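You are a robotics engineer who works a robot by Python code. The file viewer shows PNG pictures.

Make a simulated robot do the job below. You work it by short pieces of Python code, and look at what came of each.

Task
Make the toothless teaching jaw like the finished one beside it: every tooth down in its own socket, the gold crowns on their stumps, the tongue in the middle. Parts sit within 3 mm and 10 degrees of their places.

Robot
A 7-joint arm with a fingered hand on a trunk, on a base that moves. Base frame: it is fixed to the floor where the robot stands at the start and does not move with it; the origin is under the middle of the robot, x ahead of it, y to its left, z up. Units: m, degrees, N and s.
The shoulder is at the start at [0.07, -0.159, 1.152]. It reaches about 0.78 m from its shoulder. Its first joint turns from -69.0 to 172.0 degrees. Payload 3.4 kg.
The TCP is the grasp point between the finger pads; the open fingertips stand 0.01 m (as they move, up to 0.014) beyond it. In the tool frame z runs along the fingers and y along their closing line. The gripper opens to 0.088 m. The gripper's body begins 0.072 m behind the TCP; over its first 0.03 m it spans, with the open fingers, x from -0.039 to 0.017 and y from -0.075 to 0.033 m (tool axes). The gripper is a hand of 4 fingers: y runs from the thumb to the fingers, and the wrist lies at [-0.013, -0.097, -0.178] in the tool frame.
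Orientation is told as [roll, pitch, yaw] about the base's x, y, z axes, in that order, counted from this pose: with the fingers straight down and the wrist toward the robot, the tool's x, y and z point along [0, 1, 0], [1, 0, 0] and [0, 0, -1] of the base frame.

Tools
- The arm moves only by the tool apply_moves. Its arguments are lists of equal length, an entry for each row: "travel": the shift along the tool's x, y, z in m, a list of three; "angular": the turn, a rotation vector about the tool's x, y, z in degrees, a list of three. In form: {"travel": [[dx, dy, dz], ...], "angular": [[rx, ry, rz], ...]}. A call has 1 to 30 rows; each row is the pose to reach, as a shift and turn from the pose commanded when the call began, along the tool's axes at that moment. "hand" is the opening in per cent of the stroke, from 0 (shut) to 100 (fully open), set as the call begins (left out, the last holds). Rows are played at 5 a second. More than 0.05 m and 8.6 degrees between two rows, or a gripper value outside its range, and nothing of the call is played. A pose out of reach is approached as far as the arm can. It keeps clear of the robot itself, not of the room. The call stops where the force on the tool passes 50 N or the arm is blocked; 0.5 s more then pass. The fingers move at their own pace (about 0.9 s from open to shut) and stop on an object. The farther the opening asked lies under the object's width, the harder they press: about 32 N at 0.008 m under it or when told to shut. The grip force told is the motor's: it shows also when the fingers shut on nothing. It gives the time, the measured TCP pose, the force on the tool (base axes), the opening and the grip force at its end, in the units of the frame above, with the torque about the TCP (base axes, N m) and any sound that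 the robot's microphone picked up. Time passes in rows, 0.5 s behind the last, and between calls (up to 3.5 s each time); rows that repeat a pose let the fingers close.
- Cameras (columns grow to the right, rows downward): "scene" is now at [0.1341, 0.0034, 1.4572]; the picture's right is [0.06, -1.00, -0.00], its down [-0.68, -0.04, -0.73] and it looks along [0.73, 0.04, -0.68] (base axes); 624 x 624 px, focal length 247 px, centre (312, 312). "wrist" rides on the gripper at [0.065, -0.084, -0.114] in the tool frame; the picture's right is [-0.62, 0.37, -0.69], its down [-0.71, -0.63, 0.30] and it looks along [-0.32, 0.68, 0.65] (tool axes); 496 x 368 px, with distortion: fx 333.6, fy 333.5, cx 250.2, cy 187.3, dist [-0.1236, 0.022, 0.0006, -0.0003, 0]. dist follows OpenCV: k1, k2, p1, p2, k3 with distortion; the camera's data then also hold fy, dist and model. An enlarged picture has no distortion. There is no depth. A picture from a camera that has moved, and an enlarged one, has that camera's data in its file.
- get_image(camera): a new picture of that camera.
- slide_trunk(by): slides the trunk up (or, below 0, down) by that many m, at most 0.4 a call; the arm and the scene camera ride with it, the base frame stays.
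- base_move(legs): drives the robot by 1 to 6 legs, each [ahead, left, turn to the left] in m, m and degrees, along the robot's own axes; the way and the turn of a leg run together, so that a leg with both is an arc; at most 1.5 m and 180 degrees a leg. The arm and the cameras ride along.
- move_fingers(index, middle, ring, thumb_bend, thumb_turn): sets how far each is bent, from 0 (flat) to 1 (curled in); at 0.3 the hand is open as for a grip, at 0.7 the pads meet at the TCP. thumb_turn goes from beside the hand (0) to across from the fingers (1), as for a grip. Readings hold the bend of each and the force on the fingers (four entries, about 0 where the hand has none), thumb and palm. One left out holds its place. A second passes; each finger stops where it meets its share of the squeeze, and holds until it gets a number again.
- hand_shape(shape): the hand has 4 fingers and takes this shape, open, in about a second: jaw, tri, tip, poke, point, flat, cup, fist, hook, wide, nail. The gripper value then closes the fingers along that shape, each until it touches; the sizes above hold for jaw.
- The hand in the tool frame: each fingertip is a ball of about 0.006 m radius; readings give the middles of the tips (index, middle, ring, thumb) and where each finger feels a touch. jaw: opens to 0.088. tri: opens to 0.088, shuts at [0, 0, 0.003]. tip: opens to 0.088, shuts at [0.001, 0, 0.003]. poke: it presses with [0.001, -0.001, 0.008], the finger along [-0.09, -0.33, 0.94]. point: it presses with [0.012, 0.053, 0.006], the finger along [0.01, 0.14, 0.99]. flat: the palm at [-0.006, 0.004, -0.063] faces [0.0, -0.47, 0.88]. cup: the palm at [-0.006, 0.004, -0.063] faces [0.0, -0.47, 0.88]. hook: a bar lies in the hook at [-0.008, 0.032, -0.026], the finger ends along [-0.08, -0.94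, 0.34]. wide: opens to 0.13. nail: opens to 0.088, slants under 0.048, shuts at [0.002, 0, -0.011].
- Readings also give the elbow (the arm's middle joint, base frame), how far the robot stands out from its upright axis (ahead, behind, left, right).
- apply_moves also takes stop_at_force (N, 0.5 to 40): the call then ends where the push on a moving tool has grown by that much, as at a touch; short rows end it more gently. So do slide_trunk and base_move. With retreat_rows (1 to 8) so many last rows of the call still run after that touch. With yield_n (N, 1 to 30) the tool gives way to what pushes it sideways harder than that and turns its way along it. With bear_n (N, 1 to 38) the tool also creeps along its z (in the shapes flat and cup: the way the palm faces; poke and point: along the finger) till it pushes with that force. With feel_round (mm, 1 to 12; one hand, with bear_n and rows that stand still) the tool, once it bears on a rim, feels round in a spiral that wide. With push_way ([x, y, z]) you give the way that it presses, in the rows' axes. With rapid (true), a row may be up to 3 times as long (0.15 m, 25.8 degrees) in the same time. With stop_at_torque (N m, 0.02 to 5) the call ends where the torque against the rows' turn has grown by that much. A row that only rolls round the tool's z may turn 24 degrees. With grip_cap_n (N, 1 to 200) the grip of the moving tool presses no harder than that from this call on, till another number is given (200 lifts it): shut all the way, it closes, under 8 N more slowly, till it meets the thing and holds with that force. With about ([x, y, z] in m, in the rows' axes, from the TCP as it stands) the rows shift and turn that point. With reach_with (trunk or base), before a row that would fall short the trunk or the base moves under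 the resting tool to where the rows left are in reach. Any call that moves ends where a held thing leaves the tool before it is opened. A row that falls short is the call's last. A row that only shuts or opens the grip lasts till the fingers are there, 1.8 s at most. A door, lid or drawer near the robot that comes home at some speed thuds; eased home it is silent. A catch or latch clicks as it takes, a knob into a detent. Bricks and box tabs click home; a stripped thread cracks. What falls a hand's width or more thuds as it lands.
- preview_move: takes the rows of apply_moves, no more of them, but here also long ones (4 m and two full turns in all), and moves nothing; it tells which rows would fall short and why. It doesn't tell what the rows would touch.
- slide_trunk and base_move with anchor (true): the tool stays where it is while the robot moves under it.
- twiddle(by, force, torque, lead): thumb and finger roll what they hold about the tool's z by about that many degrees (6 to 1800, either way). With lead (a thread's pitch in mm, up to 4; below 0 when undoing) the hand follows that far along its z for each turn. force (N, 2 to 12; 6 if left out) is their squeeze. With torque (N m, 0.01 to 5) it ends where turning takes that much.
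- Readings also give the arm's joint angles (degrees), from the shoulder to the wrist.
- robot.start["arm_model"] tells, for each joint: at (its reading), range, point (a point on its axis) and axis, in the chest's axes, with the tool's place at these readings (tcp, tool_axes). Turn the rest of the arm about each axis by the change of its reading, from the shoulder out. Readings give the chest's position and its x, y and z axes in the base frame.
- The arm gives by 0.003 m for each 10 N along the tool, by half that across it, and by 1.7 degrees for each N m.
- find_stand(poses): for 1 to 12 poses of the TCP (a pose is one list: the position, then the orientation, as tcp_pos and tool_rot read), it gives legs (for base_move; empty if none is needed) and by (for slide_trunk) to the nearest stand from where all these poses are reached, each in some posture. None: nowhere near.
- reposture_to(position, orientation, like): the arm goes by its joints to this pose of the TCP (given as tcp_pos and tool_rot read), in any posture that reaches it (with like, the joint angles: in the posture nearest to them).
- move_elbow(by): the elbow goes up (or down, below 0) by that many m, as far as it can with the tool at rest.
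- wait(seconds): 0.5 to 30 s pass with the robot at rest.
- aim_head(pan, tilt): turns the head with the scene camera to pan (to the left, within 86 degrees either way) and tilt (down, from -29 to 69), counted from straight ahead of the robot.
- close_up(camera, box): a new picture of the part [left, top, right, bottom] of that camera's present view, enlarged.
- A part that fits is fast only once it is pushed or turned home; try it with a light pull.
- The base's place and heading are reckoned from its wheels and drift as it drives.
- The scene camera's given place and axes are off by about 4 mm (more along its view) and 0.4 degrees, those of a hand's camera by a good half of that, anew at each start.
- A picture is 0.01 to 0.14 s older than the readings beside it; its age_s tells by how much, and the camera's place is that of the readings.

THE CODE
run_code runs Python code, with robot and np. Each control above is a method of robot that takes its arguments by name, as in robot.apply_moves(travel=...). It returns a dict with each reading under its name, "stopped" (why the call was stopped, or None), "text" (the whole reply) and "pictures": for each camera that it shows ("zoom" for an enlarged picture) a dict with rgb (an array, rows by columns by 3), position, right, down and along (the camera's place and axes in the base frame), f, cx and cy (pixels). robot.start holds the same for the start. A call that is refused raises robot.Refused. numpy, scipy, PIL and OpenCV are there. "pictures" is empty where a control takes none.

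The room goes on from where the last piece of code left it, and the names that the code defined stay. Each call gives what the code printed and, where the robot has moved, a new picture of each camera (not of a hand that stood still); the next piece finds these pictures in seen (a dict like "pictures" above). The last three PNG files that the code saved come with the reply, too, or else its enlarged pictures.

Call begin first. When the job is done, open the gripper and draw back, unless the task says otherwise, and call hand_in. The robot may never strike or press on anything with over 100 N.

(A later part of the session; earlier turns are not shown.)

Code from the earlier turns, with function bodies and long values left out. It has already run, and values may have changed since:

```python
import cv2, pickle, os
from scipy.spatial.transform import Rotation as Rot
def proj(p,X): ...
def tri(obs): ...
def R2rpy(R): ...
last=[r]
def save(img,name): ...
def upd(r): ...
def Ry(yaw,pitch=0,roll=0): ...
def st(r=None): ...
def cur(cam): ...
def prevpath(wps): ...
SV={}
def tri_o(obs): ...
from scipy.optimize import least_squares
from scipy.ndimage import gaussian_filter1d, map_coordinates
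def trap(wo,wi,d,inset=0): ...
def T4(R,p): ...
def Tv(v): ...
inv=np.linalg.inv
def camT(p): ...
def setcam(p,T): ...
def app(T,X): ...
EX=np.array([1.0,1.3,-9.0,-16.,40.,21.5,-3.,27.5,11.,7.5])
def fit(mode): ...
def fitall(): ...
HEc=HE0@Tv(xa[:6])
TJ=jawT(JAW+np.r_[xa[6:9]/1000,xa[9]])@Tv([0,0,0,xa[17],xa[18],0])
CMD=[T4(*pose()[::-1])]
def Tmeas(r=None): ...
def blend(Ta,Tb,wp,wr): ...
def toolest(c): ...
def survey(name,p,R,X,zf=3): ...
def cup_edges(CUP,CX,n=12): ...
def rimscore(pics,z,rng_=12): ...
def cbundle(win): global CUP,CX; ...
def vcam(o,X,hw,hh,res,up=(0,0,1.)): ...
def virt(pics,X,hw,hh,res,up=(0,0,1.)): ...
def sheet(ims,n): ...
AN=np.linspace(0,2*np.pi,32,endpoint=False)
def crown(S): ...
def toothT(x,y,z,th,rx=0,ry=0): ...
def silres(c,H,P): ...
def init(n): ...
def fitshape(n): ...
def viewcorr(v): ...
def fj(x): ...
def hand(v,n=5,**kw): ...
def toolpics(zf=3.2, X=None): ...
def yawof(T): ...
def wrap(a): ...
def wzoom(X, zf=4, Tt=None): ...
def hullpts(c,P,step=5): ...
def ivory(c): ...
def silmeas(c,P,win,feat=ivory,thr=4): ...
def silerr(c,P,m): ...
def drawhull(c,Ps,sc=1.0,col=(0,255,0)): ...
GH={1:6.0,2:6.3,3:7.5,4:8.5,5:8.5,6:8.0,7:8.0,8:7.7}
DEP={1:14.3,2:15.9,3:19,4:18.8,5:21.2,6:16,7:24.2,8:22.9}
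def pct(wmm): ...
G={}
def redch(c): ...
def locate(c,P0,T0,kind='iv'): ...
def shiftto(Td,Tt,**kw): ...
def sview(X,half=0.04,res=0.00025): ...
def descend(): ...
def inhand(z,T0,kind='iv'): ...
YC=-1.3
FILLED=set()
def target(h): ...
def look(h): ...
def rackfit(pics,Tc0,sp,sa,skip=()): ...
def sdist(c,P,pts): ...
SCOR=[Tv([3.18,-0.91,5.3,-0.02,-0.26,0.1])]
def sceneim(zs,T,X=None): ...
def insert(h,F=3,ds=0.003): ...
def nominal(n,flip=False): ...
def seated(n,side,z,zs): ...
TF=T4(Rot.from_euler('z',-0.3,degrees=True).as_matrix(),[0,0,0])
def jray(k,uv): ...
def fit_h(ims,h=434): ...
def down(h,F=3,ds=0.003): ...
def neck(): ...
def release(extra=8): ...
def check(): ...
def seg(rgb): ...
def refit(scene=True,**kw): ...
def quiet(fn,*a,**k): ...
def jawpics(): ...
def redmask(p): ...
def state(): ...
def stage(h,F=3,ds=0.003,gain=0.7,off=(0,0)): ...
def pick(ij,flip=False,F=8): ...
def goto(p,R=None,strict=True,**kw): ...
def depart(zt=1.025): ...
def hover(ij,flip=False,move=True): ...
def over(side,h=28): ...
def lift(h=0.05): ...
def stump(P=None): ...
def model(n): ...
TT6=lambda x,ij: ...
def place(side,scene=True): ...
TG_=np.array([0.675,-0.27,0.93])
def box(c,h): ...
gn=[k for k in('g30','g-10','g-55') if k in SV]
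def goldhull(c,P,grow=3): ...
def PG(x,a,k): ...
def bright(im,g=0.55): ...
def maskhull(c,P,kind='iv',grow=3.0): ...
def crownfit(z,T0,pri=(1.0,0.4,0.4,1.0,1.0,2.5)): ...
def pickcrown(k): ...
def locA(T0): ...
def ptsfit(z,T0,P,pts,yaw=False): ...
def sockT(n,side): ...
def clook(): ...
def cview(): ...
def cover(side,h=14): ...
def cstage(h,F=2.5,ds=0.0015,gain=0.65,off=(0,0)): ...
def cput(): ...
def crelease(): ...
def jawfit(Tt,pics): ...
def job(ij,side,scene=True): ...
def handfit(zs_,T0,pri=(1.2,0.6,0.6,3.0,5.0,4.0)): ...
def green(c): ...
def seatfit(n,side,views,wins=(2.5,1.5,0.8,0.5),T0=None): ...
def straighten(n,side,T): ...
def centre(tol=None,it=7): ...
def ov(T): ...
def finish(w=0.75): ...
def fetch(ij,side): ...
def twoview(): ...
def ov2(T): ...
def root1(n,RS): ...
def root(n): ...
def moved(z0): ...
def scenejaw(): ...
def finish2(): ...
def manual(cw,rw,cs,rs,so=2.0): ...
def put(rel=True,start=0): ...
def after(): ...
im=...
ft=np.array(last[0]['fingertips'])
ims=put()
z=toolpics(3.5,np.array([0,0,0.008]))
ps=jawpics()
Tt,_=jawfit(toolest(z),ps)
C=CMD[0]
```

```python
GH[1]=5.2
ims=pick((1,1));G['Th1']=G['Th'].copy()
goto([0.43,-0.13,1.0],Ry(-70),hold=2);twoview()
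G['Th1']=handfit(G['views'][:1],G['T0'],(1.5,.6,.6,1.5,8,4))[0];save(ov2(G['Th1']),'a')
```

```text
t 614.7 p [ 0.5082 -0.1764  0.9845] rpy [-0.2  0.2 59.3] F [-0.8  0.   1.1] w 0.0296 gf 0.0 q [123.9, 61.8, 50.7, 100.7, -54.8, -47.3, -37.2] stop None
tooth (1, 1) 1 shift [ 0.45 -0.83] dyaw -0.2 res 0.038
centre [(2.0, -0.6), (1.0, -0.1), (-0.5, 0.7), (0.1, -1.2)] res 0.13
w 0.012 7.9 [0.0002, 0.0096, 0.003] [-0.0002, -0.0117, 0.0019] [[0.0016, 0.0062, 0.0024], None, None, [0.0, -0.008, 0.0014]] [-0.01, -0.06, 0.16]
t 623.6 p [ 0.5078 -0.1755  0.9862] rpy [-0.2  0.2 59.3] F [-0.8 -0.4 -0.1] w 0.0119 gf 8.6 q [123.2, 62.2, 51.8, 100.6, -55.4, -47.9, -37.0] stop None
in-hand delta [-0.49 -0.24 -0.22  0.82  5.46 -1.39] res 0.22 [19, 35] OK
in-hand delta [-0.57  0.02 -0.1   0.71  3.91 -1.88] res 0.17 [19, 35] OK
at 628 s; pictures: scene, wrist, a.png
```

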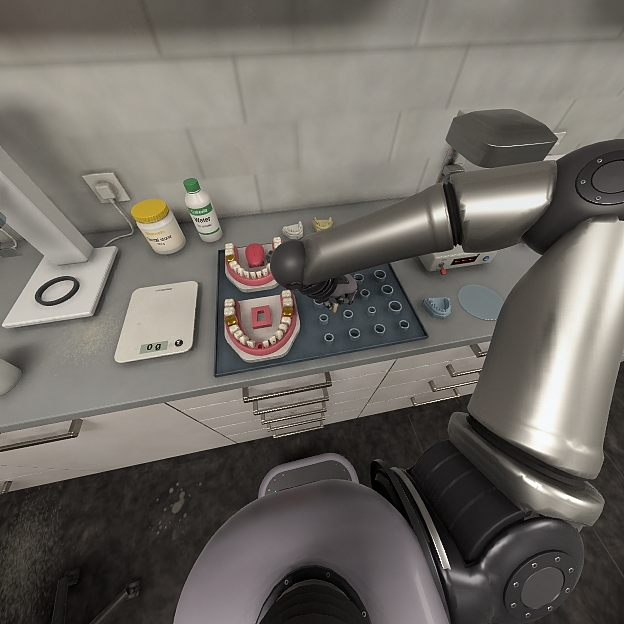

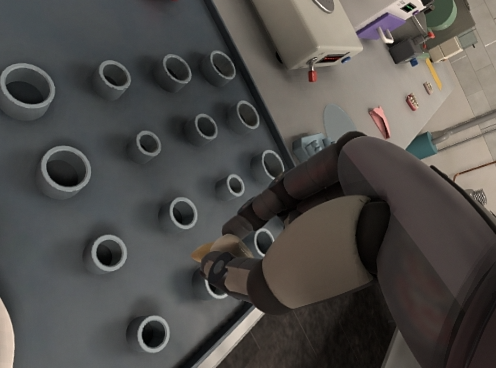

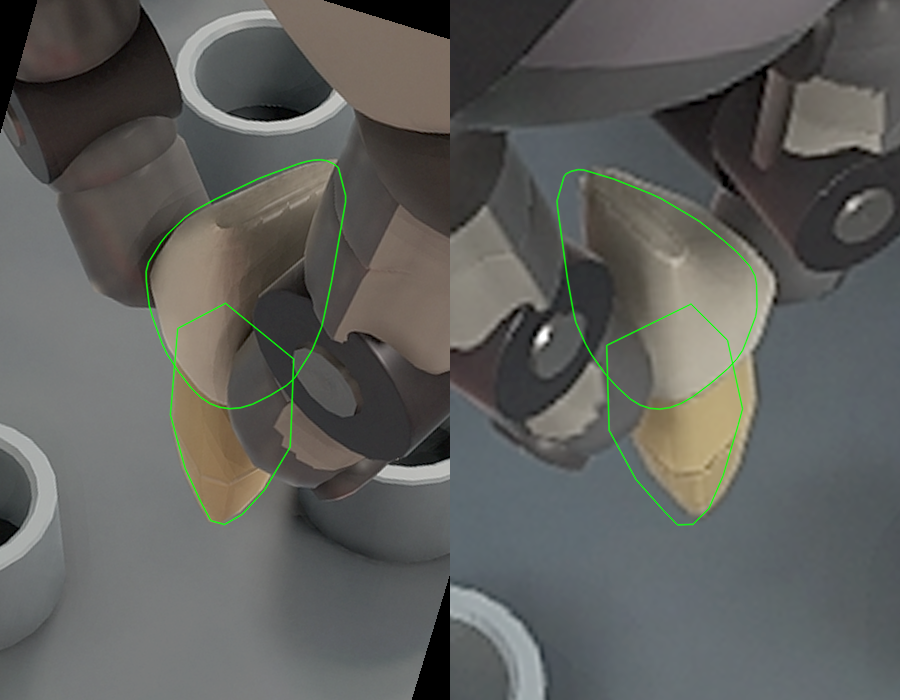

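```python
G['Th1'],im=manual([(150,282),(155,258),(178,228),(215,200),(280,170),(320,160),(160,320),(180,365),(205,398),(225,407)],[(175,400),(180,450),(195,490),(212,520),(228,522),(250,505),(265,485)],
 [(131,180),(145,168),(175,175),(240,210),(295,245),(320,272),(325,295),(318,325),(298,358),(260,390),(225,402),(136,240)],[(185,435),(200,465),(225,500),(245,516),(265,505),(290,465),(307,410)])
G['Th']=G['Th1'];im2=quiet(over,1,29);state();st();save(fit_h([im,moved(G['views'][0]),im2],560),'a')
```

```text
manual [-0.33  0.16  0.12 -0.09  4.02 -2.36  1.53 -0.34] 0.4
neck 29.0 key xy [0.9 1.2] F(sock) [-0.  -0.3  0.1] w 0.0124 q 19 
t 631.6 p [0.3952 0.0446 0.9798] rpy [-0.6  4.  -7.3] F [ 0.   0.  -0.5] w 0.0124 gf 7.8 q [128.9, 16.5, 62.1, 125.9, -99.5, -69.7, 115.6] stop None
at 632 s; pictures: scene, wrist, a.png
```

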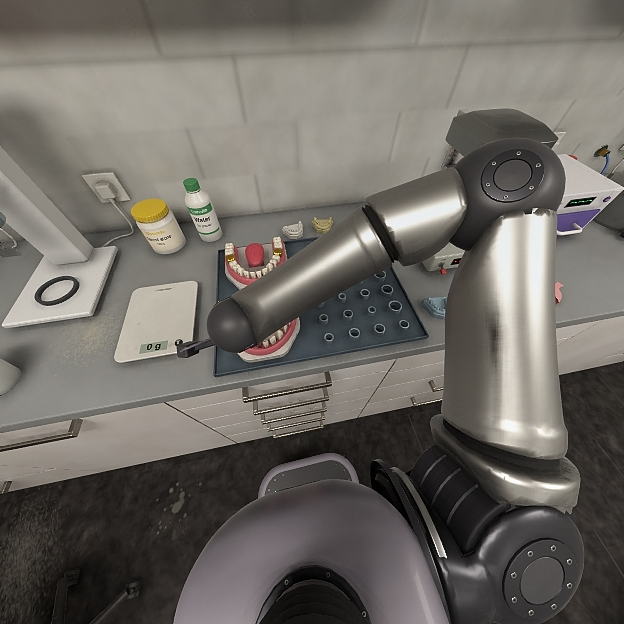

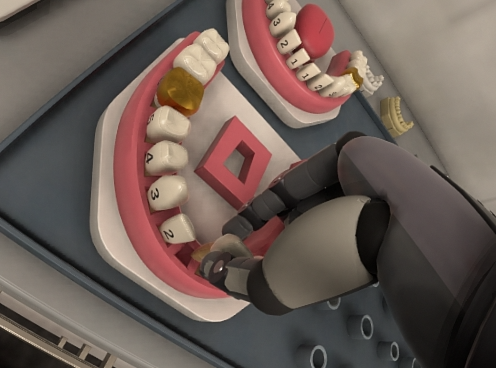

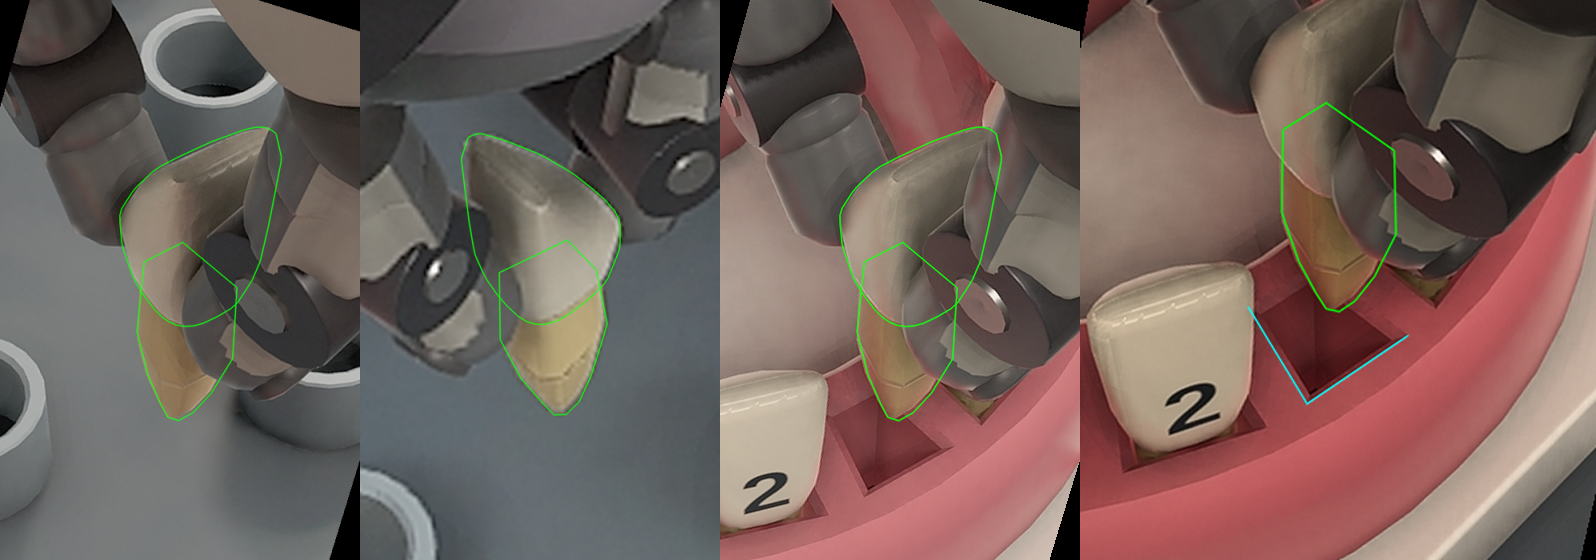

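```python
ims=put();save(fit_h(ims,400),'a');print(last[0].get('touch'))
if 1 in FILLED: save(fit_h(ims[:2]+after(),400),'a')
```

```text
neck 29.0 key xy [0.9 1.2] F(sock) [-0.  -0.3  0.1] w 0.0124 q 19 
neck 24.6 key xy [-0.1  0.1] F(sock) [-0.1 -0.  -0. ] w 0.0123 q 19 
neck 15.6 key xy [-0.6  0.1] F(sock) [ 0.5 -0.1  0. ] w 0.0123 q 20 
neck 7.3 key xy [ 0.1 -0.9] F(sock) [1.  0.3 0.2] w 0.0123 q 16 
neck 3.5 key xy [-0.3 -0.6] F(sock) [ 1.4 -1.1  1.2] w 0.0132 q 14 STOP
numpy/_core/_methods.py:144: RuntimeWarning: invalid value encountered in scalar divide
  ret = ret.dtype.type(ret / rcount)
None
seat [-0.4  0.1 -0.1 -2.  -1.9  0.6]
at 643 s; pictures: scene, wrist, a.png
```

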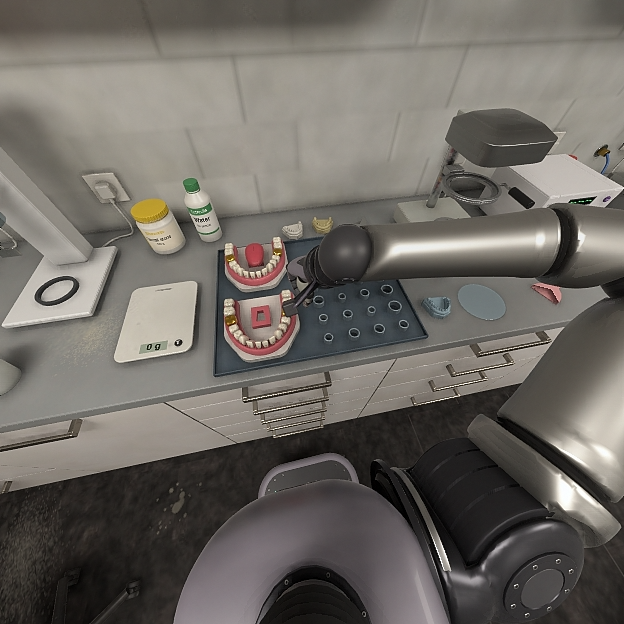

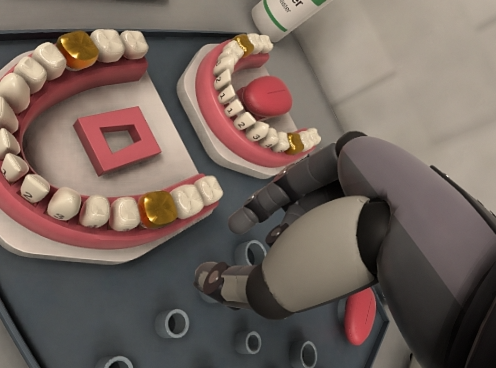

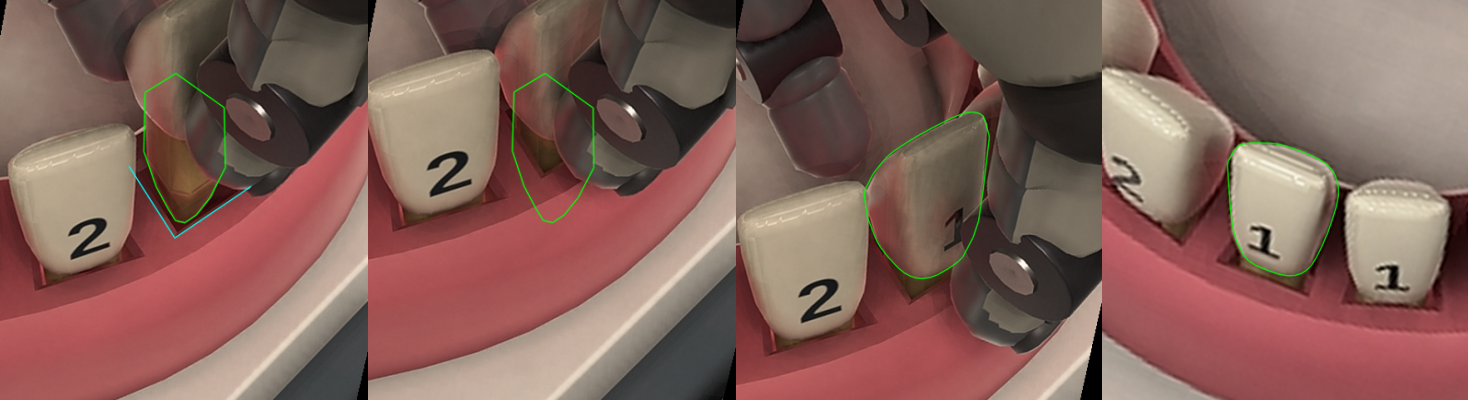

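```python
vv=[virt(SV[k]['pics'],TG_,0.06,0.06,0.00028) for k in gn]
g0,e0=tri([(v,*p) for v,p in zip(vv,[(205,127),(149,148),(124,181)])]);g1,e1=tri([(v,*p) for v,p in zip(vv,[(244,241),(268,205),(274,180)])])
print(g0,g1,np.array(e0+e1)*1000,np.linalg.norm(g1-g0));gm=(g0+g1)/2;thT=np.degrees(np.arctan2(*(g1-g0)[[1,0]]));print(gm,thT)
for X in([0.7115,0.0319,0.9555],[0.67,0.0324,0.9554]): print(app(inv(TF@TJ),np.array(X))*1000)
def redhull(c,P,grow=4):
    f=cv2.GaussianBlur(c['rgb'].astype(np.float32),(0,0),0.8)+1;m=((f[...,0]>1.55*f[...,1])&(f[...,0]>62)).astype(np.uint8)
    k=c['f']/np.linalg.norm(P.mean(0)-c['position'])/1000;roi=np.zeros(m.shape,np.uint8);cv2.fillConvexPoly(roi,cv2.convexHull(proj(c,P).astype(np.int32)),1)
    g=int(grow*k)*2+1;m&=cv2.dilate(roi,cv2.getStructuringElement(cv2.MORPH_ELLIPSE,(g,g)));o=int(2.5*k)*2+1
    m=cv2.morphologyEx(m,cv2.MORPH_OPEN,cv2.getStructuringElement(cv2.MORPH_ELLIPSE,(o,o)))
    return cv2.convexHull(np.argwhere(m)[:,::-1].astype(np.int32))[:,0].astype(float)
# tongue frame: origin at the groove's middle, x toward the tip
def tongue(p):
    xf,xb,w,tp,ex,zr,zb,e2=p;ph=np.linspace(-np.pi/2,np.pi/2,13)[1:-1]
    cx=np.sign(np.cos(AN))*np.abs(np.cos(AN))**(2/ex);sy=np.sign(np.sin(AN))*np.abs(np.sin(AN))**(2/ex)
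    s=np.cos(ph)[:,None]**(2/e2);zz=np.sign(ph)*np.abs(np.sin(ph))**(2/e2);z=(zr+np.where(ph>0,-zr*zz,(zr-zb)*zz))[:,None]+0*cx
    return np.stack([(xf+xb)/2+(xf-xb)/2*cx*s,w*sy*(1+tp*cx)*s,z],-1).reshape(-1,3)/1000
TT0=toothT(*gm*1000,thT);p0=np.array([50,-42,26,-0.15,2.3,-9,-18,2.6]);x=np.r_[p0,np.zeros(3)]
for g in(10,4):
    Hs=[redhull(v,app(TT0@Tv([0,x[8],0,0,0,x[9]]),tongue(x[:8])),g) for v in vv]
    s=least_squares(lambda x:np.r_[np.concatenate([silres(v,H,app(TT0@Tv([0,x[8],0,0,0,x[9]]),tongue(x[:8]))) for v,H in zip(vv,Hs)]),(x[:8]-p0)*[.02,.02,.02,1,.5,.1,.1,.5],x[8:]*.5],x,loss='soft_l1',f_scale=.4);x=s.x
print(x.round(2),np.median(np.abs(s.fun)));TPAR=x[:8];TT0=TT0@Tv([0,x[8],0,0,0,x[9]])
Tref=TF@TJ@toothT(16.2,0,12,180)
save(fit_h([drawhull(v,[app(TT0,tongue(TPAR))]) for v in vv],400),'a')
save(fit_h([drawhull(virt(SV[k]['pics'],Tref[:3,3],0.06,0.06,0.00028),[app(Tref,tongue(TPAR))]) for k in('f-45','f0','f45')],400),'b')
```

```text
[ 0.7003 -0.2674  0.939 ] [ 0.6598 -0.2774  0.9393] [0.5827 0.8369 0.3377 0.7262 0.7642 0.2892] 0.04173674836247145
[ 0.6801 -0.2724  0.9391] -166.07895278226934
[36.9742 -0.0955 11.9795]
[-4.5284 -0.3059 11.9118]
[ 48.14 -45.89  26.99  -0.14   2.35 -13.66 -21.21   2.81  -0.14   0.41   0.  ] 0.321274329506997
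at 643 s; pictures: a.png, b.png
```

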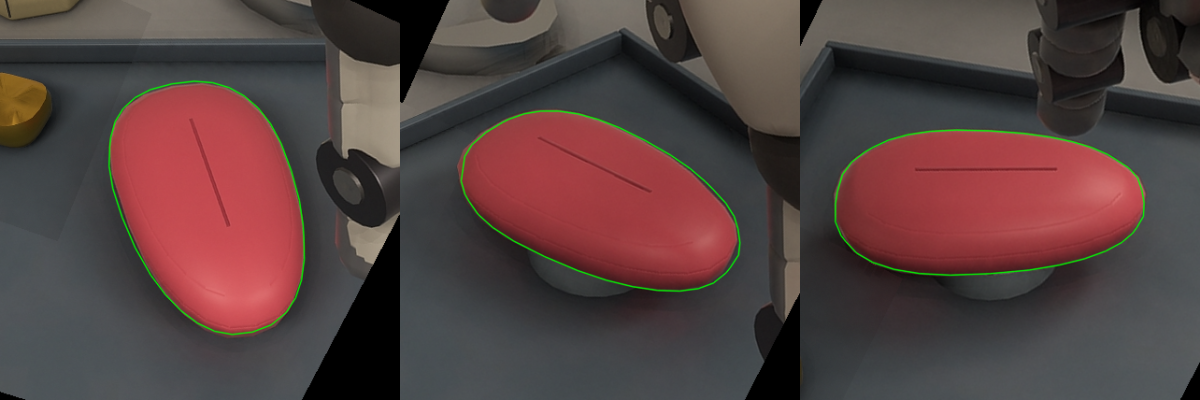

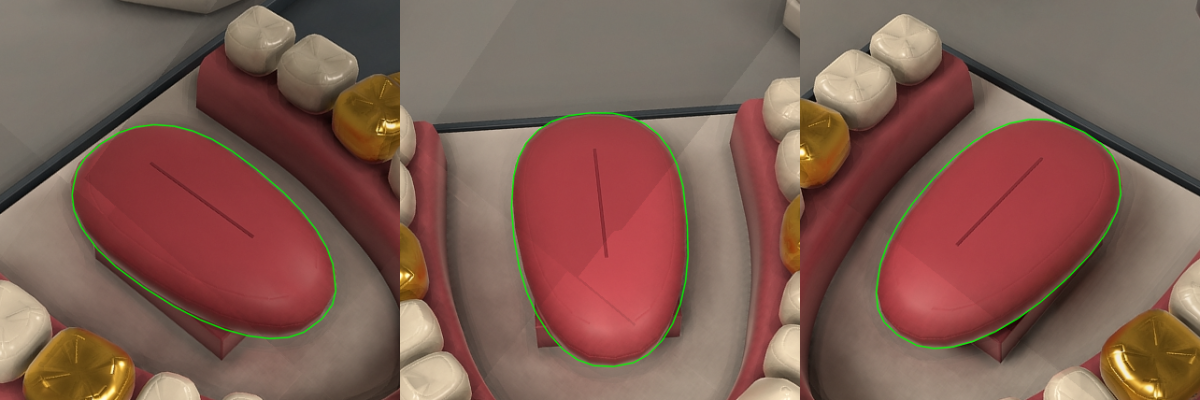

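```python
def tgrip(lean):
    # tool pose in the tongue frame: y toward the tongue's +y side, leaned about the pinch axis
    R=Ry(90)@Rot.from_euler('y',lean,degrees=True).as_matrix();return T4(R,np.array([0,0,-0.013])-R@[0,YC/1000,0.003])
Tgoal=TJ@toothT(16.2,0,12,180)
for lean in(0,10,-10):
    Td=TT0@tgrip(lean);Te=Tgoal@tgrip(lean);up=np.array([0,0,.06])
    print(lean,R2rpy(Td[:3,:3]).round(0),app(Td,[-0.013,-0.097,-0.178]),prevpath([(Td[:3,3]+up*1.5,Td[:3,:3]),(Td[:3,3],Td[:3,:3]),(Td[:3,3]+up*1.5,Td[:3,:3]),(Te[:3,3]+up*1.3,Te[:3,:3]),(Te[:3,3],Te[:3,:3])])[:200])
```

```text
0 [  0.   0. -76.] [ 0.6438 -0.1827  1.1071] every row is in reach
10 [ 10.   0. -76.] [ 0.6135 -0.1905  1.1021] every row is in reach
-10 [-10.   0. -76.] [ 0.6744 -0.1749  1.1066] would fall short: row 4, 5, 6, 7 (row 4: the arm is stretched; short by 0.021 m and 6.0 degrees; another posture of the arm reaches the last pose; with reach_with the robot looks for a place from whic
at 643 s; pictures: scene, wrist
```

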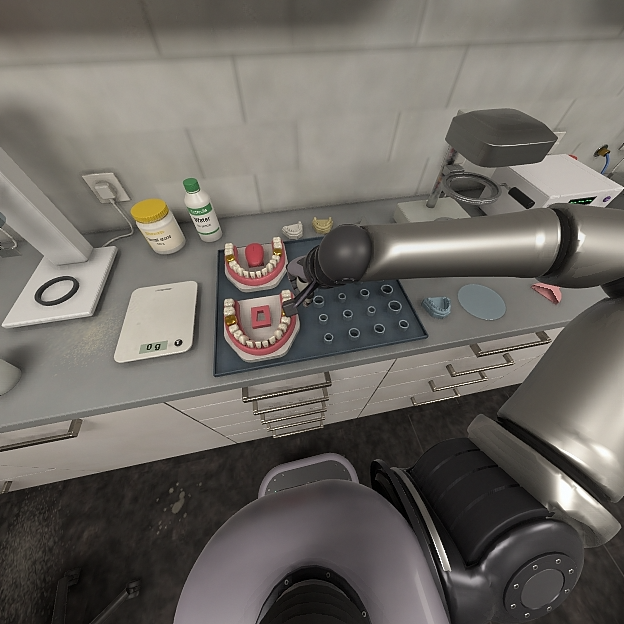

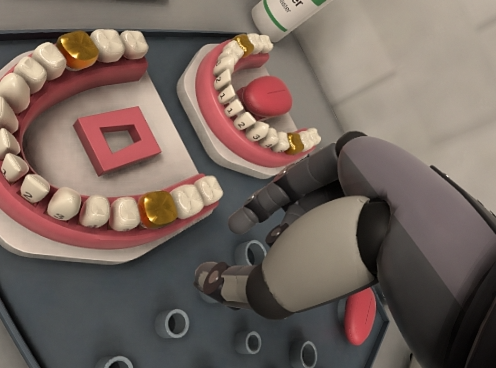

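```python
G.clear();G.update(n=10);TN0=inv(tgrip(5));Td=TT0@tgrip(5);PT=tongue(TPAR)
goto(Td[:3,3]+[0,0,0.055],Td[:3,:3],via=[(np.r_[Td[:2,3],1.02],Td[:3,:3])],hand=pct(72),hold=2);st()
def groovepts(c,T,w=4.0):
    # centre line of the dark groove, as pixel points
    out=[];g=cv2.GaussianBlur(c['rgb'][...,0].astype(np.float32),(0,0),0.8);s=np.arange(-w,w+.01,0.1)
    for x in np.arange(-26,26.1,1.0):
        uv=proj(c,app(T,np.c_[x+0*s,s,0*s]/1000));pr=map_coordinates(g,[uv[:,1],uv[:,0]],order=1,mode='nearest');d=gaussian_filter1d(pr,3,order=2)
        i=d[5:-5].argmax()+5;out.append((x,s[i],d[i]/np.median(pr)*1000))
    return np.array(out)
def tloc(z,T0,pri=(3,3,0.3,.3,.3,3)):
    T=T0;d=np.zeros(6)
    for g in(5,2):
        H=redhull(z,app(T,PT),g);gp=groovepts(z,T,g);gp=gp[(np.abs(gp[:,0])<17)&(gp[:,2]>2)];uvg=proj(z,app(T,np.c_[gp[:,:2],0*gp[:,0]]/1000))
        def f(v):
            Tq=T0@Tv(v);a,b=proj(z,app(Tq,[[-.02,0,0],[.02,0,0]]));n=np.array([(b-a)[1],-(b-a)[0]]);n/=np.linalg.norm(n);k=z['f']/np.linalg.norm(Tq[:3,3]-z['position'])/1000
            rb=lambda e,g:np.arctan(e/g)*g
            return np.r_[rb(silres(z,H,app(Tq,PT)),g/2.5)/0.8,rb((uvg-a)@n/k,g/4)/0.3,v/np.array(pri)]
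        s=least_squares(f,d);d=s.x;T=T0@Tv(d)
    print('tongue delta',d.round(2),len(gp),np.median(np.abs(s.fun)).round(2))
    im=drawhull(z,[app(T,PT)]);a,b=proj(z,app(T,[[-.0208,0,0],[.0208,0,0]]))
    for q in(a,b): cv2.circle(im,tuple(q.astype(int)),3,(0,255,255),1)
    return T,im
z=wzoom(TT0[:3,3],1.8);Tt=toolest(z);z=setcam(z,Tt@HEc);TT1,im0=tloc(z,TT0)
assert np.linalg.norm((TT1-TT0)[:3,3])<0.005
Td=TT1@tgrip(5);r=shiftto(Td,Tt,ds=0.008,hold=2,stop_at_force=3);st()
z=setcam(toolpics(1.6,np.array([0,0,0.])),HEc);Th0,im1=tloc(z,TN0);save(fit_h([im0,im1],480),'a')
```

```text
t 646.6 p [ 0.6789 -0.2755  0.9851] rpy [  4.9  -0.1 -75.5] F [-0.5 -0.5  0.1] w 0.0743 gf 0.0 q [105.9, 19.9, 49.3, 42.2, -91.7, -77.0, 98.7] stop None
tongue delta [ 0.25 -0.33 -0.13 -0.    0.08 -0.  ] 33 0.32
t 649.5 p [ 0.6816 -0.2705  0.9289] rpy [  5.    0.4 -76. ] F [0.3 0.2 0.7] w 0.0743 gf 0.0 q [98.4, 19.1, 51.6, 39.7, -95.0, -73.4, 102.0] stop None
tongue delta [ 1.7   1.41 -0.03 -0.04  0.01  0.28] 29 0.28
at 649 s; pictures: scene, wrist, a.png
```

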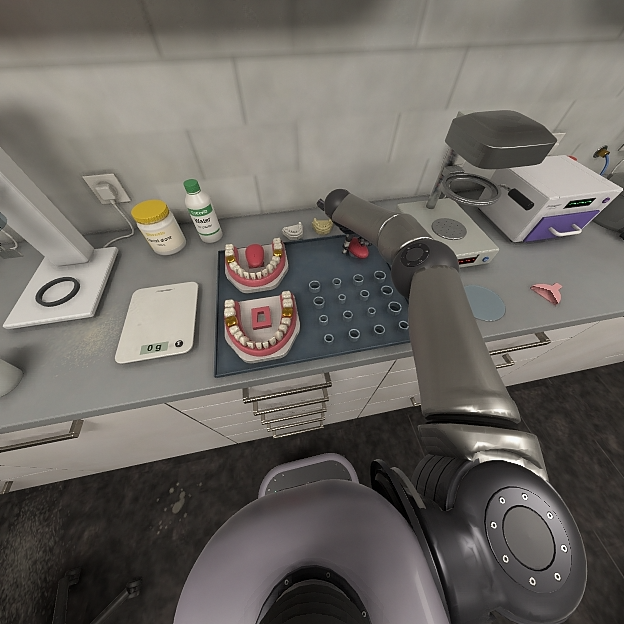

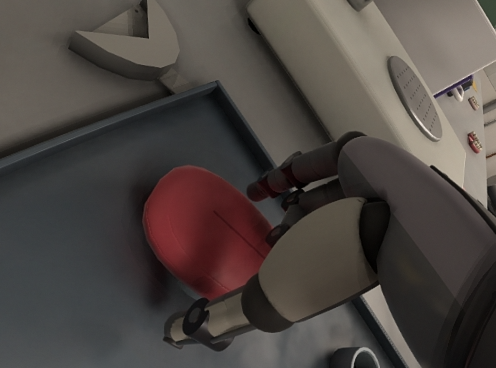

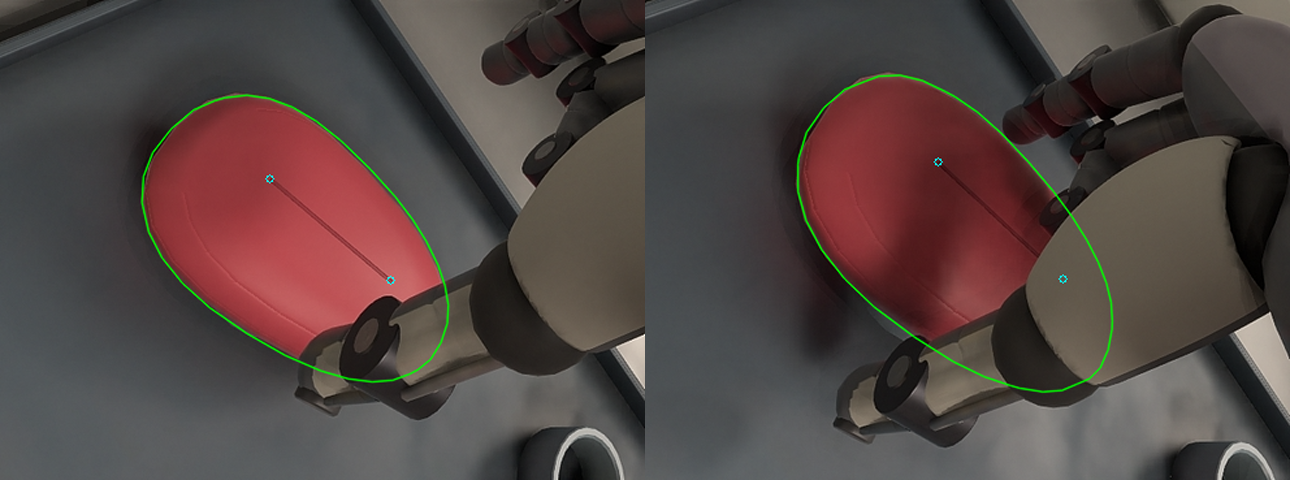

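```python
for k in range(3):
    d=(Th0-TN0)[:3,3]*1000
    if np.abs(d[:2]).max()<0.7: break
    dw=CMD[0][:3,:3]@d;dw[2]=0;goto(CMD[0][:3,3]+0.7*dw/1000,CMD[0][:3,:3],track=False,hold=2)
    z=setcam(toolpics(1.6,np.array([0,0,0.])),HEc);Th0,im1=tloc(z,TN0)
F0=robot.wait(seconds=1)['wrist_force']
r=hand(0,n=9,grip_cap_n=10);print(r['grip_width'],r['grip_force'],r.get('touch'),r['mean force'])
z=setcam(toolpics(1.6,np.array([0,0,0.])),HEc);Th1,im2=tloc(z,Th0,(1,2,.5,2,1,2))
C=CMD[0];goto(C[:3,3]+[0,0,0.025],C[:3,:3],ds=0.004,hold=2);st();r=upd(robot.wait(seconds=1));print(F0,r['wrist_force'],r.get('touch'))
z=setcam(toolpics(1.6,np.array([0,0,0.])),HEc);Th2,im3=tloc(z,Th0,(1,2,.5,3,4,3));save(fit_h([im2,im3],480),'a')
```

```text
tongue delta [ 0.65  1.32 -0.04 -0.04  0.01  0.41] 30 0.28
tongue delta [ 0.11 -0.97 -0.06 -0.03  0.01  0.47] 30 0.28
tongue delta [-0.37 -0.28 -0.05 -0.03  0.02  0.39] 31 0.23
0.0435 10.1 [[-0.0002, 0.0234, 0.0028], None, None, [-0.0003, -0.0262, 0.0018]] [0.14, -0.03, -0.06]
tongue delta [-0.22  1.49  0.11 -0.67  0.12  0.9 ] 32 0.27
t 658.2 p [ 0.6805 -0.2737  0.9545] rpy [  5.    0.4 -76. ] F [-0.1  0.   0.1] w 0.0435 gf 10.2 q [101.4, 19.7, 51.2, 41.0, -94.0, -75.1, 100.8] stop None
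[-0.4, 1.2, -1.0] [0.5, -0.6, -1.0] [[-0.0002, 0.0244, 0.0035], None, None, [-0.0002, -0.0264, 0.0011]]
tongue delta [ 0.    1.58  0.11 -0.95  1.1   2.11] 33 0.27
at 659 s; pictures: scene, wrist, a.png
```

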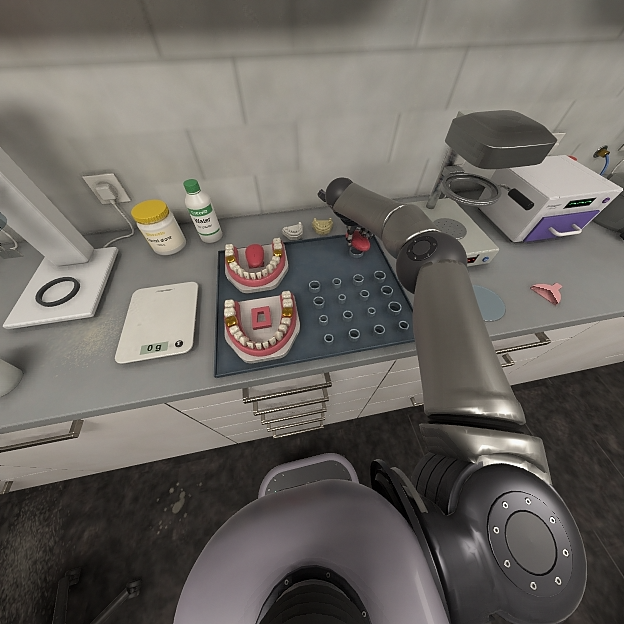

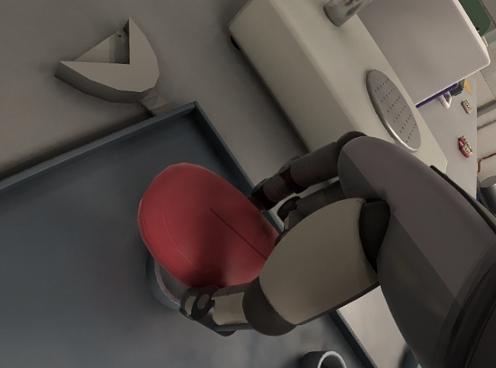

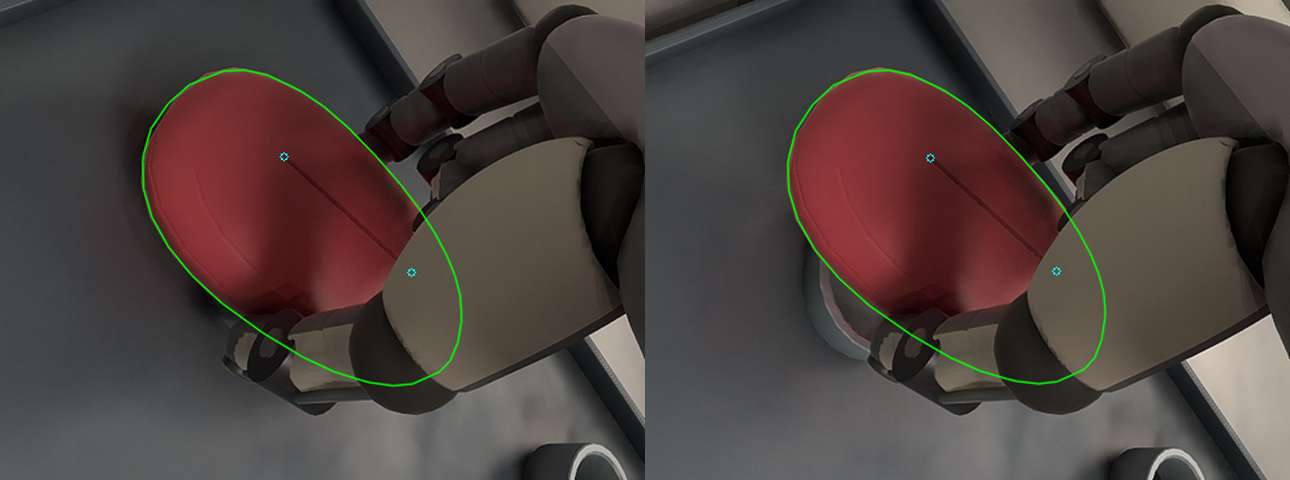

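```python
goto([0.55,-0.10,1.17],Ry(-5),via=[(CMD[0][:3,3]+[-0.01,0,0.06],CMD[0][:3,:3])],ds=0.02,da=5,hold=2);st();print(last[0].get('touch'))
z=setcam(toolpics(1.6,np.array([0,0,0.])),HEc);Th2,im3=tloc(z,Th0,(1,2,.5,3,4,3));Tt=toolest(cur('wrist'))
zs,_=sview(Tt[:3,3]);zs=setcam(zs,camT(zs)@SCOR[0]);T=Tt@Th2;vs=virt([zs],app(T,[0,0,-.015]),0.06,0.04,0.00015)
peg=np.vstack([np.c_[trap(22.3,14.4,30.3,0.5)+[0.9,0],zz*np.ones(4)] for zz in(-21,-34)])/1000
save(fit_h([im3,drawhull(vs,[app(T,PT),app(T,peg)])],533),'a');save(vs['rgb'],'b')
```

```text
t 664.1 p [ 0.5502 -0.1005  1.169 ] rpy [-0.2 -0.1 -5. ] F [-0.   0.2 -0.5] w 0.0429 gf 9.9 q [136.4, 37.7, 65.6, 93.5, -85.5, -73.7, 57.7] stop None
[[0.0004, 0.0244, 0.0028], None, None, [-0.0003, -0.0261, 0.0008]]
tongue delta [-0.17  2.38  0.22 -2.63  0.42  2.64] 33 0.25
at 664 s; pictures: scene, wrist, a.png, b.png
```

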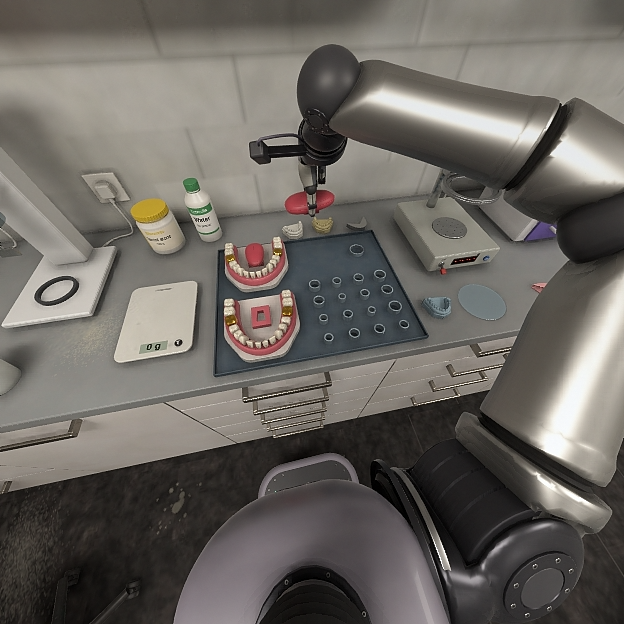

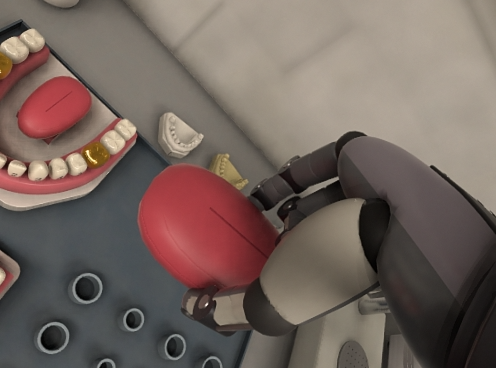

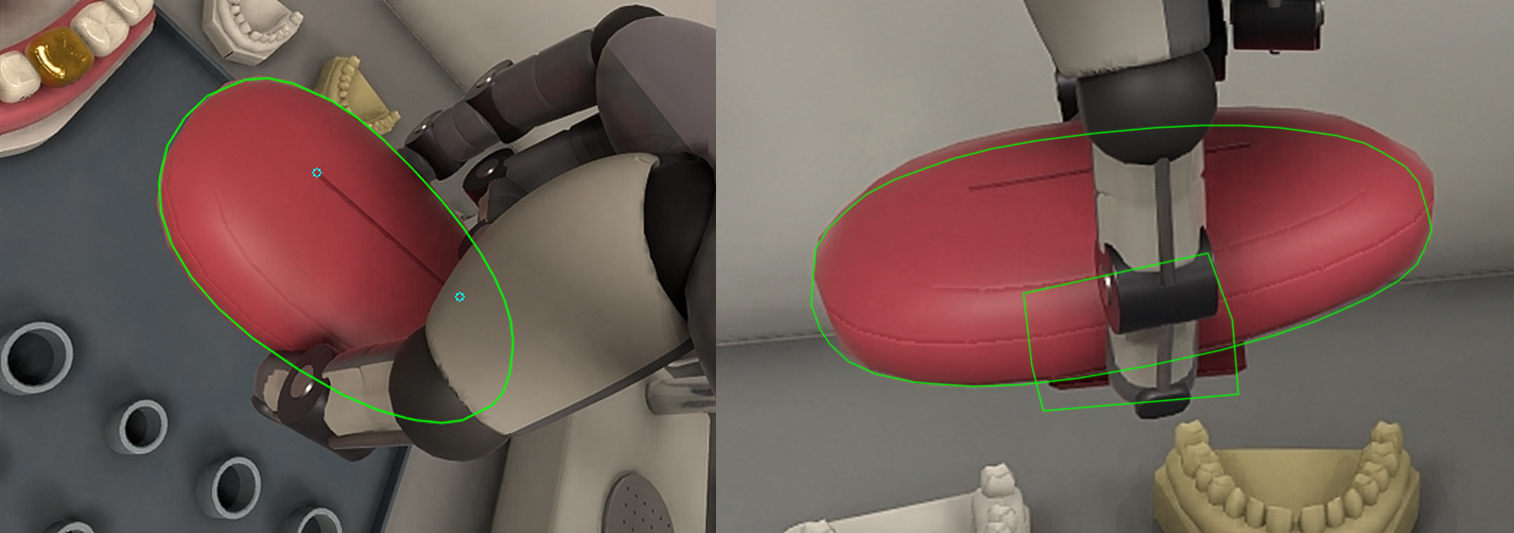

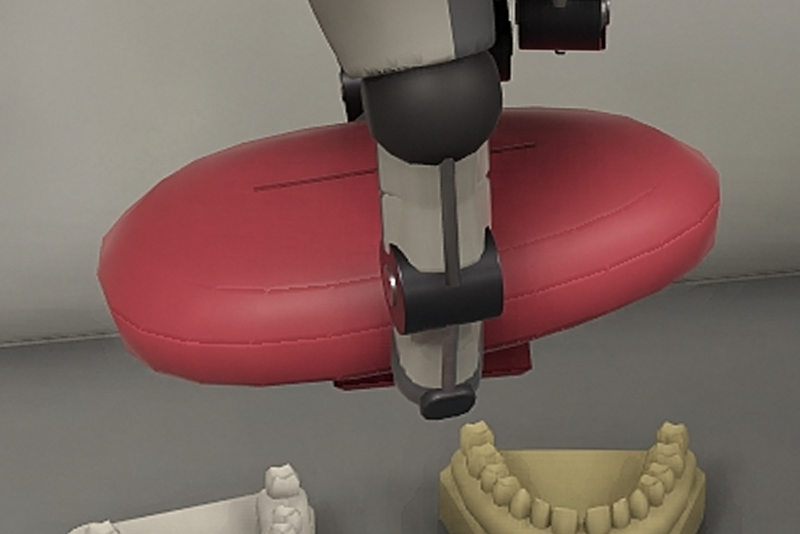

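```python
H=redhull(z,app(Th2,PT),2);gp=groovepts(z,Th2,2);ge=gp[(gp[:,0]<-14)];print(ge.round(1).T);gp=gp[(np.abs(gp[:,0])<17)&(gp[:,2]>2)];uvg=proj(z,app(Th2,np.c_[gp[:,:2],0*gp[:,0]]/1000))
vs_t=setcam(vs,inv(Tt)@camT(vs))
outl=[(100,270),(105,238),(150,190),(220,150),(300,128),(560,108),(650,125),(700,152),(720,185),(715,230),(690,268),(640,297),(560,330),(250,385),(180,380),(135,358),(112,315)]
def f(x):
    Tq=Th0@Tv(x[:6]);o=(x[6]*vs_t['right']+x[7]*vs_t['down'])/1000;rb=lambda e,g:np.arctan(e/g)*g
    a,b=proj(z,app(Tq,[[-.02,0,0],[.02,0,0]]));n=np.array([(b-a)[1],-(b-a)[0]]);n/=np.linalg.norm(n);k=z['f']/np.linalg.norm(Tq[:3,3]-z['position'])/1000
    gs=proj(vs_t,app(Tq,[[-.0208,0,0],[.0208,0,0]])+o)-[[255,189],[535,145]]
    pg=proj(vs_t,app(Tq,np.array([[x[8]-x[10]/2,-6.7,x[9]],[x[8]+x[10]/2,-10.6,x[9]]])/1000)+o)-[[335,388],[531,372]]
    return np.r_[rb(silres(z,H,app(Tq,PT)),.8)/.8,rb((uvg-a)@n/k,.5)/.4,gs.ravel()*.15/.25,sdist(vs_t,app(Tq,PT)+o,outl)/.8,pg.ravel()*.15/.25,x[:6]/[1,2,.6,3,4,3],x[6:8]/2.5]
s=least_squares(f,np.r_[np.zeros(8),0.9,-34,29.3]);x=s.x;print(x.round(2),np.sqrt(np.mean(s.fun**2)))
Th3=Th0@Tv(x[:6]);v2=dict(vs_t);v2['position']=vs_t['position']-(x[6]*vs_t['right']+x[7]*vs_t['down'])/1000
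PEG=x[8:11];peg=np.vstack([np.c_[trap(22.3,14.4,30.3,0.5)+[PEG[0],0],zz*np.ones(4)] for zz in(-21,PEG[1])])/1000
save(fit_h([drawhull(z,[app(Th3,PT)]),drawhull(v2,[app(Th3,PT),app(Th3,peg)])],480),'a')
```

```text
[[-26.  -25.  -24.  -23.  -22.  -21.  -20.  -19.  -18.  -17.  -16.  -15. ]
 [  0.6  -1.2   0.1  -0.9  -0.3  -0.2   0.    0.   -0.1   0.    0.    0. ]
 [  0.1   0.    0.1   0.2   0.2   2.2   4.3   4.5   4.2   4.4   5.    5.1]]
[ -0.28   2.07   0.57  -0.57  -0.92   1.64   0.71  -1.51   1.08 -32.42  29.36] 0.764078687646242
at 664 s; pictures: a.png
```

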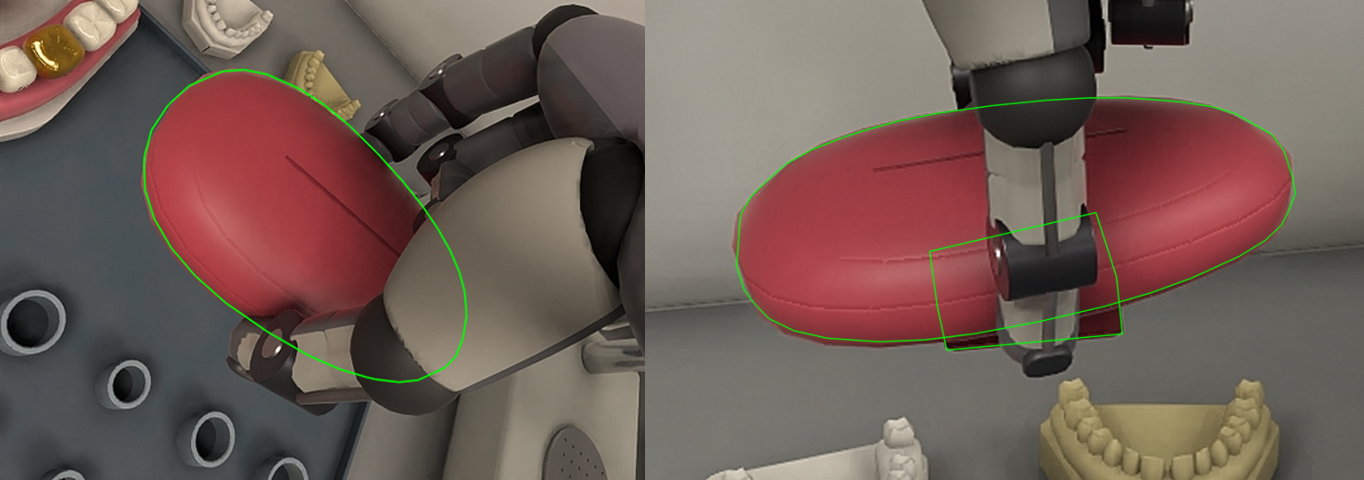

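```python
for a,b in[((93,101),(100,96)),((265,102),(273,97)),((1003,109),(1016,101)),((1180,111),(1188,101)),((348,240),(295,216))]:
    print(tri_o([jray('k20',a),jray('k-20',b)])[0]*1000)
def extra(p):
    xe,yi,yo,xp,zp,yb,zb=p;L=[]
    for s in(1,-1):
        L+=[([xe,s*(yi+1),0],[xe,s*(yo-1),0],[0,0,1.]),([xe-2,s*yi,0],[xe-20,s*yi,0],[0,0,1.]),([xe-2,s*yo,0],[xe-20,s*yo,0],[0,0,1.]),
            ([xe,s*yb,-5],[xe,s*yb,-19],[.3,-.6*s,.75])]
    for y in(-60,-30,0,30): L.append(([xp,y,zp],[xp,y+30,zp],[0,0,1.]))
    return np.array([l[0] for l in L])/1000,np.array([l[1] for l in L])/1000,np.array([l[2] for l in L])
XP=np.array([66.5,56,82,76,-21.5,53,0.])
ims=[]
for k in('k-85','k100'):
    v=virt([setcam(p,SV[k]['Tc']) for p in SV[k]['pics']],[0.05,0,-0.01],0.1,0.09,0.00028);im=v['rgb'].copy()
    for a,b in zip(*extra(XP)[:2]):
        uv=proj(v,np.array([a,b]));cv2.line(im,tuple(uv[0].astype(int)),tuple(uv[1].astype(int)),(0,255,0),1)
    ims.append(im)
save(np.hstack(ims),'a')
```

```text
[66.3142 81.9003 -0.2551]
[66.1457 55.6949 -0.0544]
[ 65.1959 -55.7533   0.8555]
[ 67.032  -82.6678  -0.9631]
[ 65.5855  50.9167 -20.9393]
at 664 s; pictures: a.png
```

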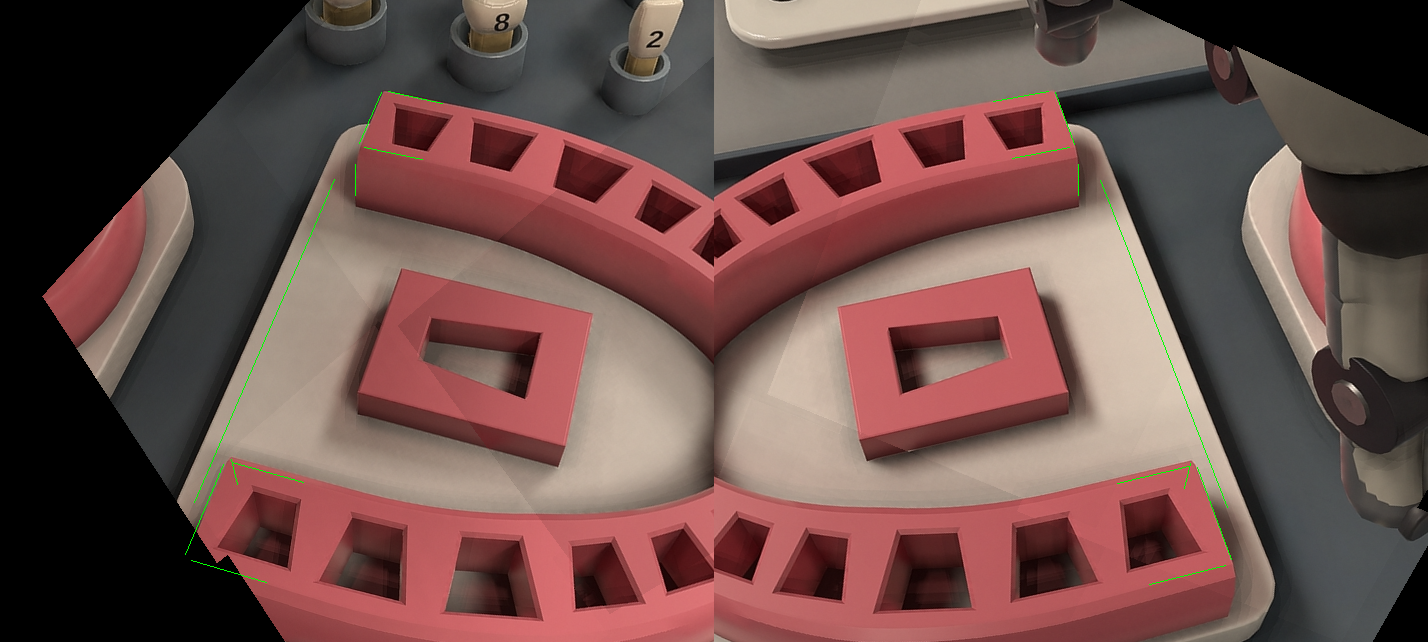

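```python
G['Th']=Th3;Tgoal=TJ@toothT((EX[6]+EX[7])/2+1.0,0,0,180)
def ttarget(h): return Tgoal@Tv([0,0,h,0,0,0])@inv(G['Th'])
Td=ttarget(31);print(R2rpy(Td[:3,:3]),Td[:3,3])
via=[([0.52,-0.03,1.08],Ry(-50)),(np.r_[Td[:2,3],1.03],Td[:3,:3])];t=prevpath(via+[(ttarget(11)[:3,3],Td[:3,:3])]);print(t[:200]);assert t.startswith('every')
goto(np.r_[Td[:2,3],1.0],Td[:3,:3],via=via,ds=0.02,da=5);goto(Td[:3,3],Td[:3,:3],ds=0.006,hold=2,stop_at_force=2.5);st()
ps=jawpics();Tt=toolest(ps[0]);full=setcam(cur('wrist'),inv(TJ)@Tt@HEc)
v=virt([setcam(p,inv(TJ)@Tt@HEc) for p in ps],[0.045,0.01,0],0.085,0.07,0.00018);im=drawhull(v,[app(inv(TJ)@Tt@G['Th'],PT)])
for a,b in zip(*extra(XP)[:2]):
    uv=proj(v,np.array([a,b]));cv2.line(im,tuple(uv[0].astype(int)),tuple(uv[1].astype(int)),(0,255,0),1)
save(im,'a');zs,vs=sview(Tt[:3,3],0.07,0.0002);save(vs['rgb'],'b')
```

```text
[  5.9762  -0.8845 -92.7197] [0.4818 0.0361 0.964 ]
every row is in reach
t 671.4 p [0.4838 0.0345 0.9641] rpy [  5.9  -1.  -92.6] F [-0.3  0.  -0.5] w 0.0428 gf 10.2 q [121.5, -10.6, 48.3, 77.3, -61.8, -92.7, 161.3] stop None
at 671 s; pictures: scene, wrist, a.png, b.png
```

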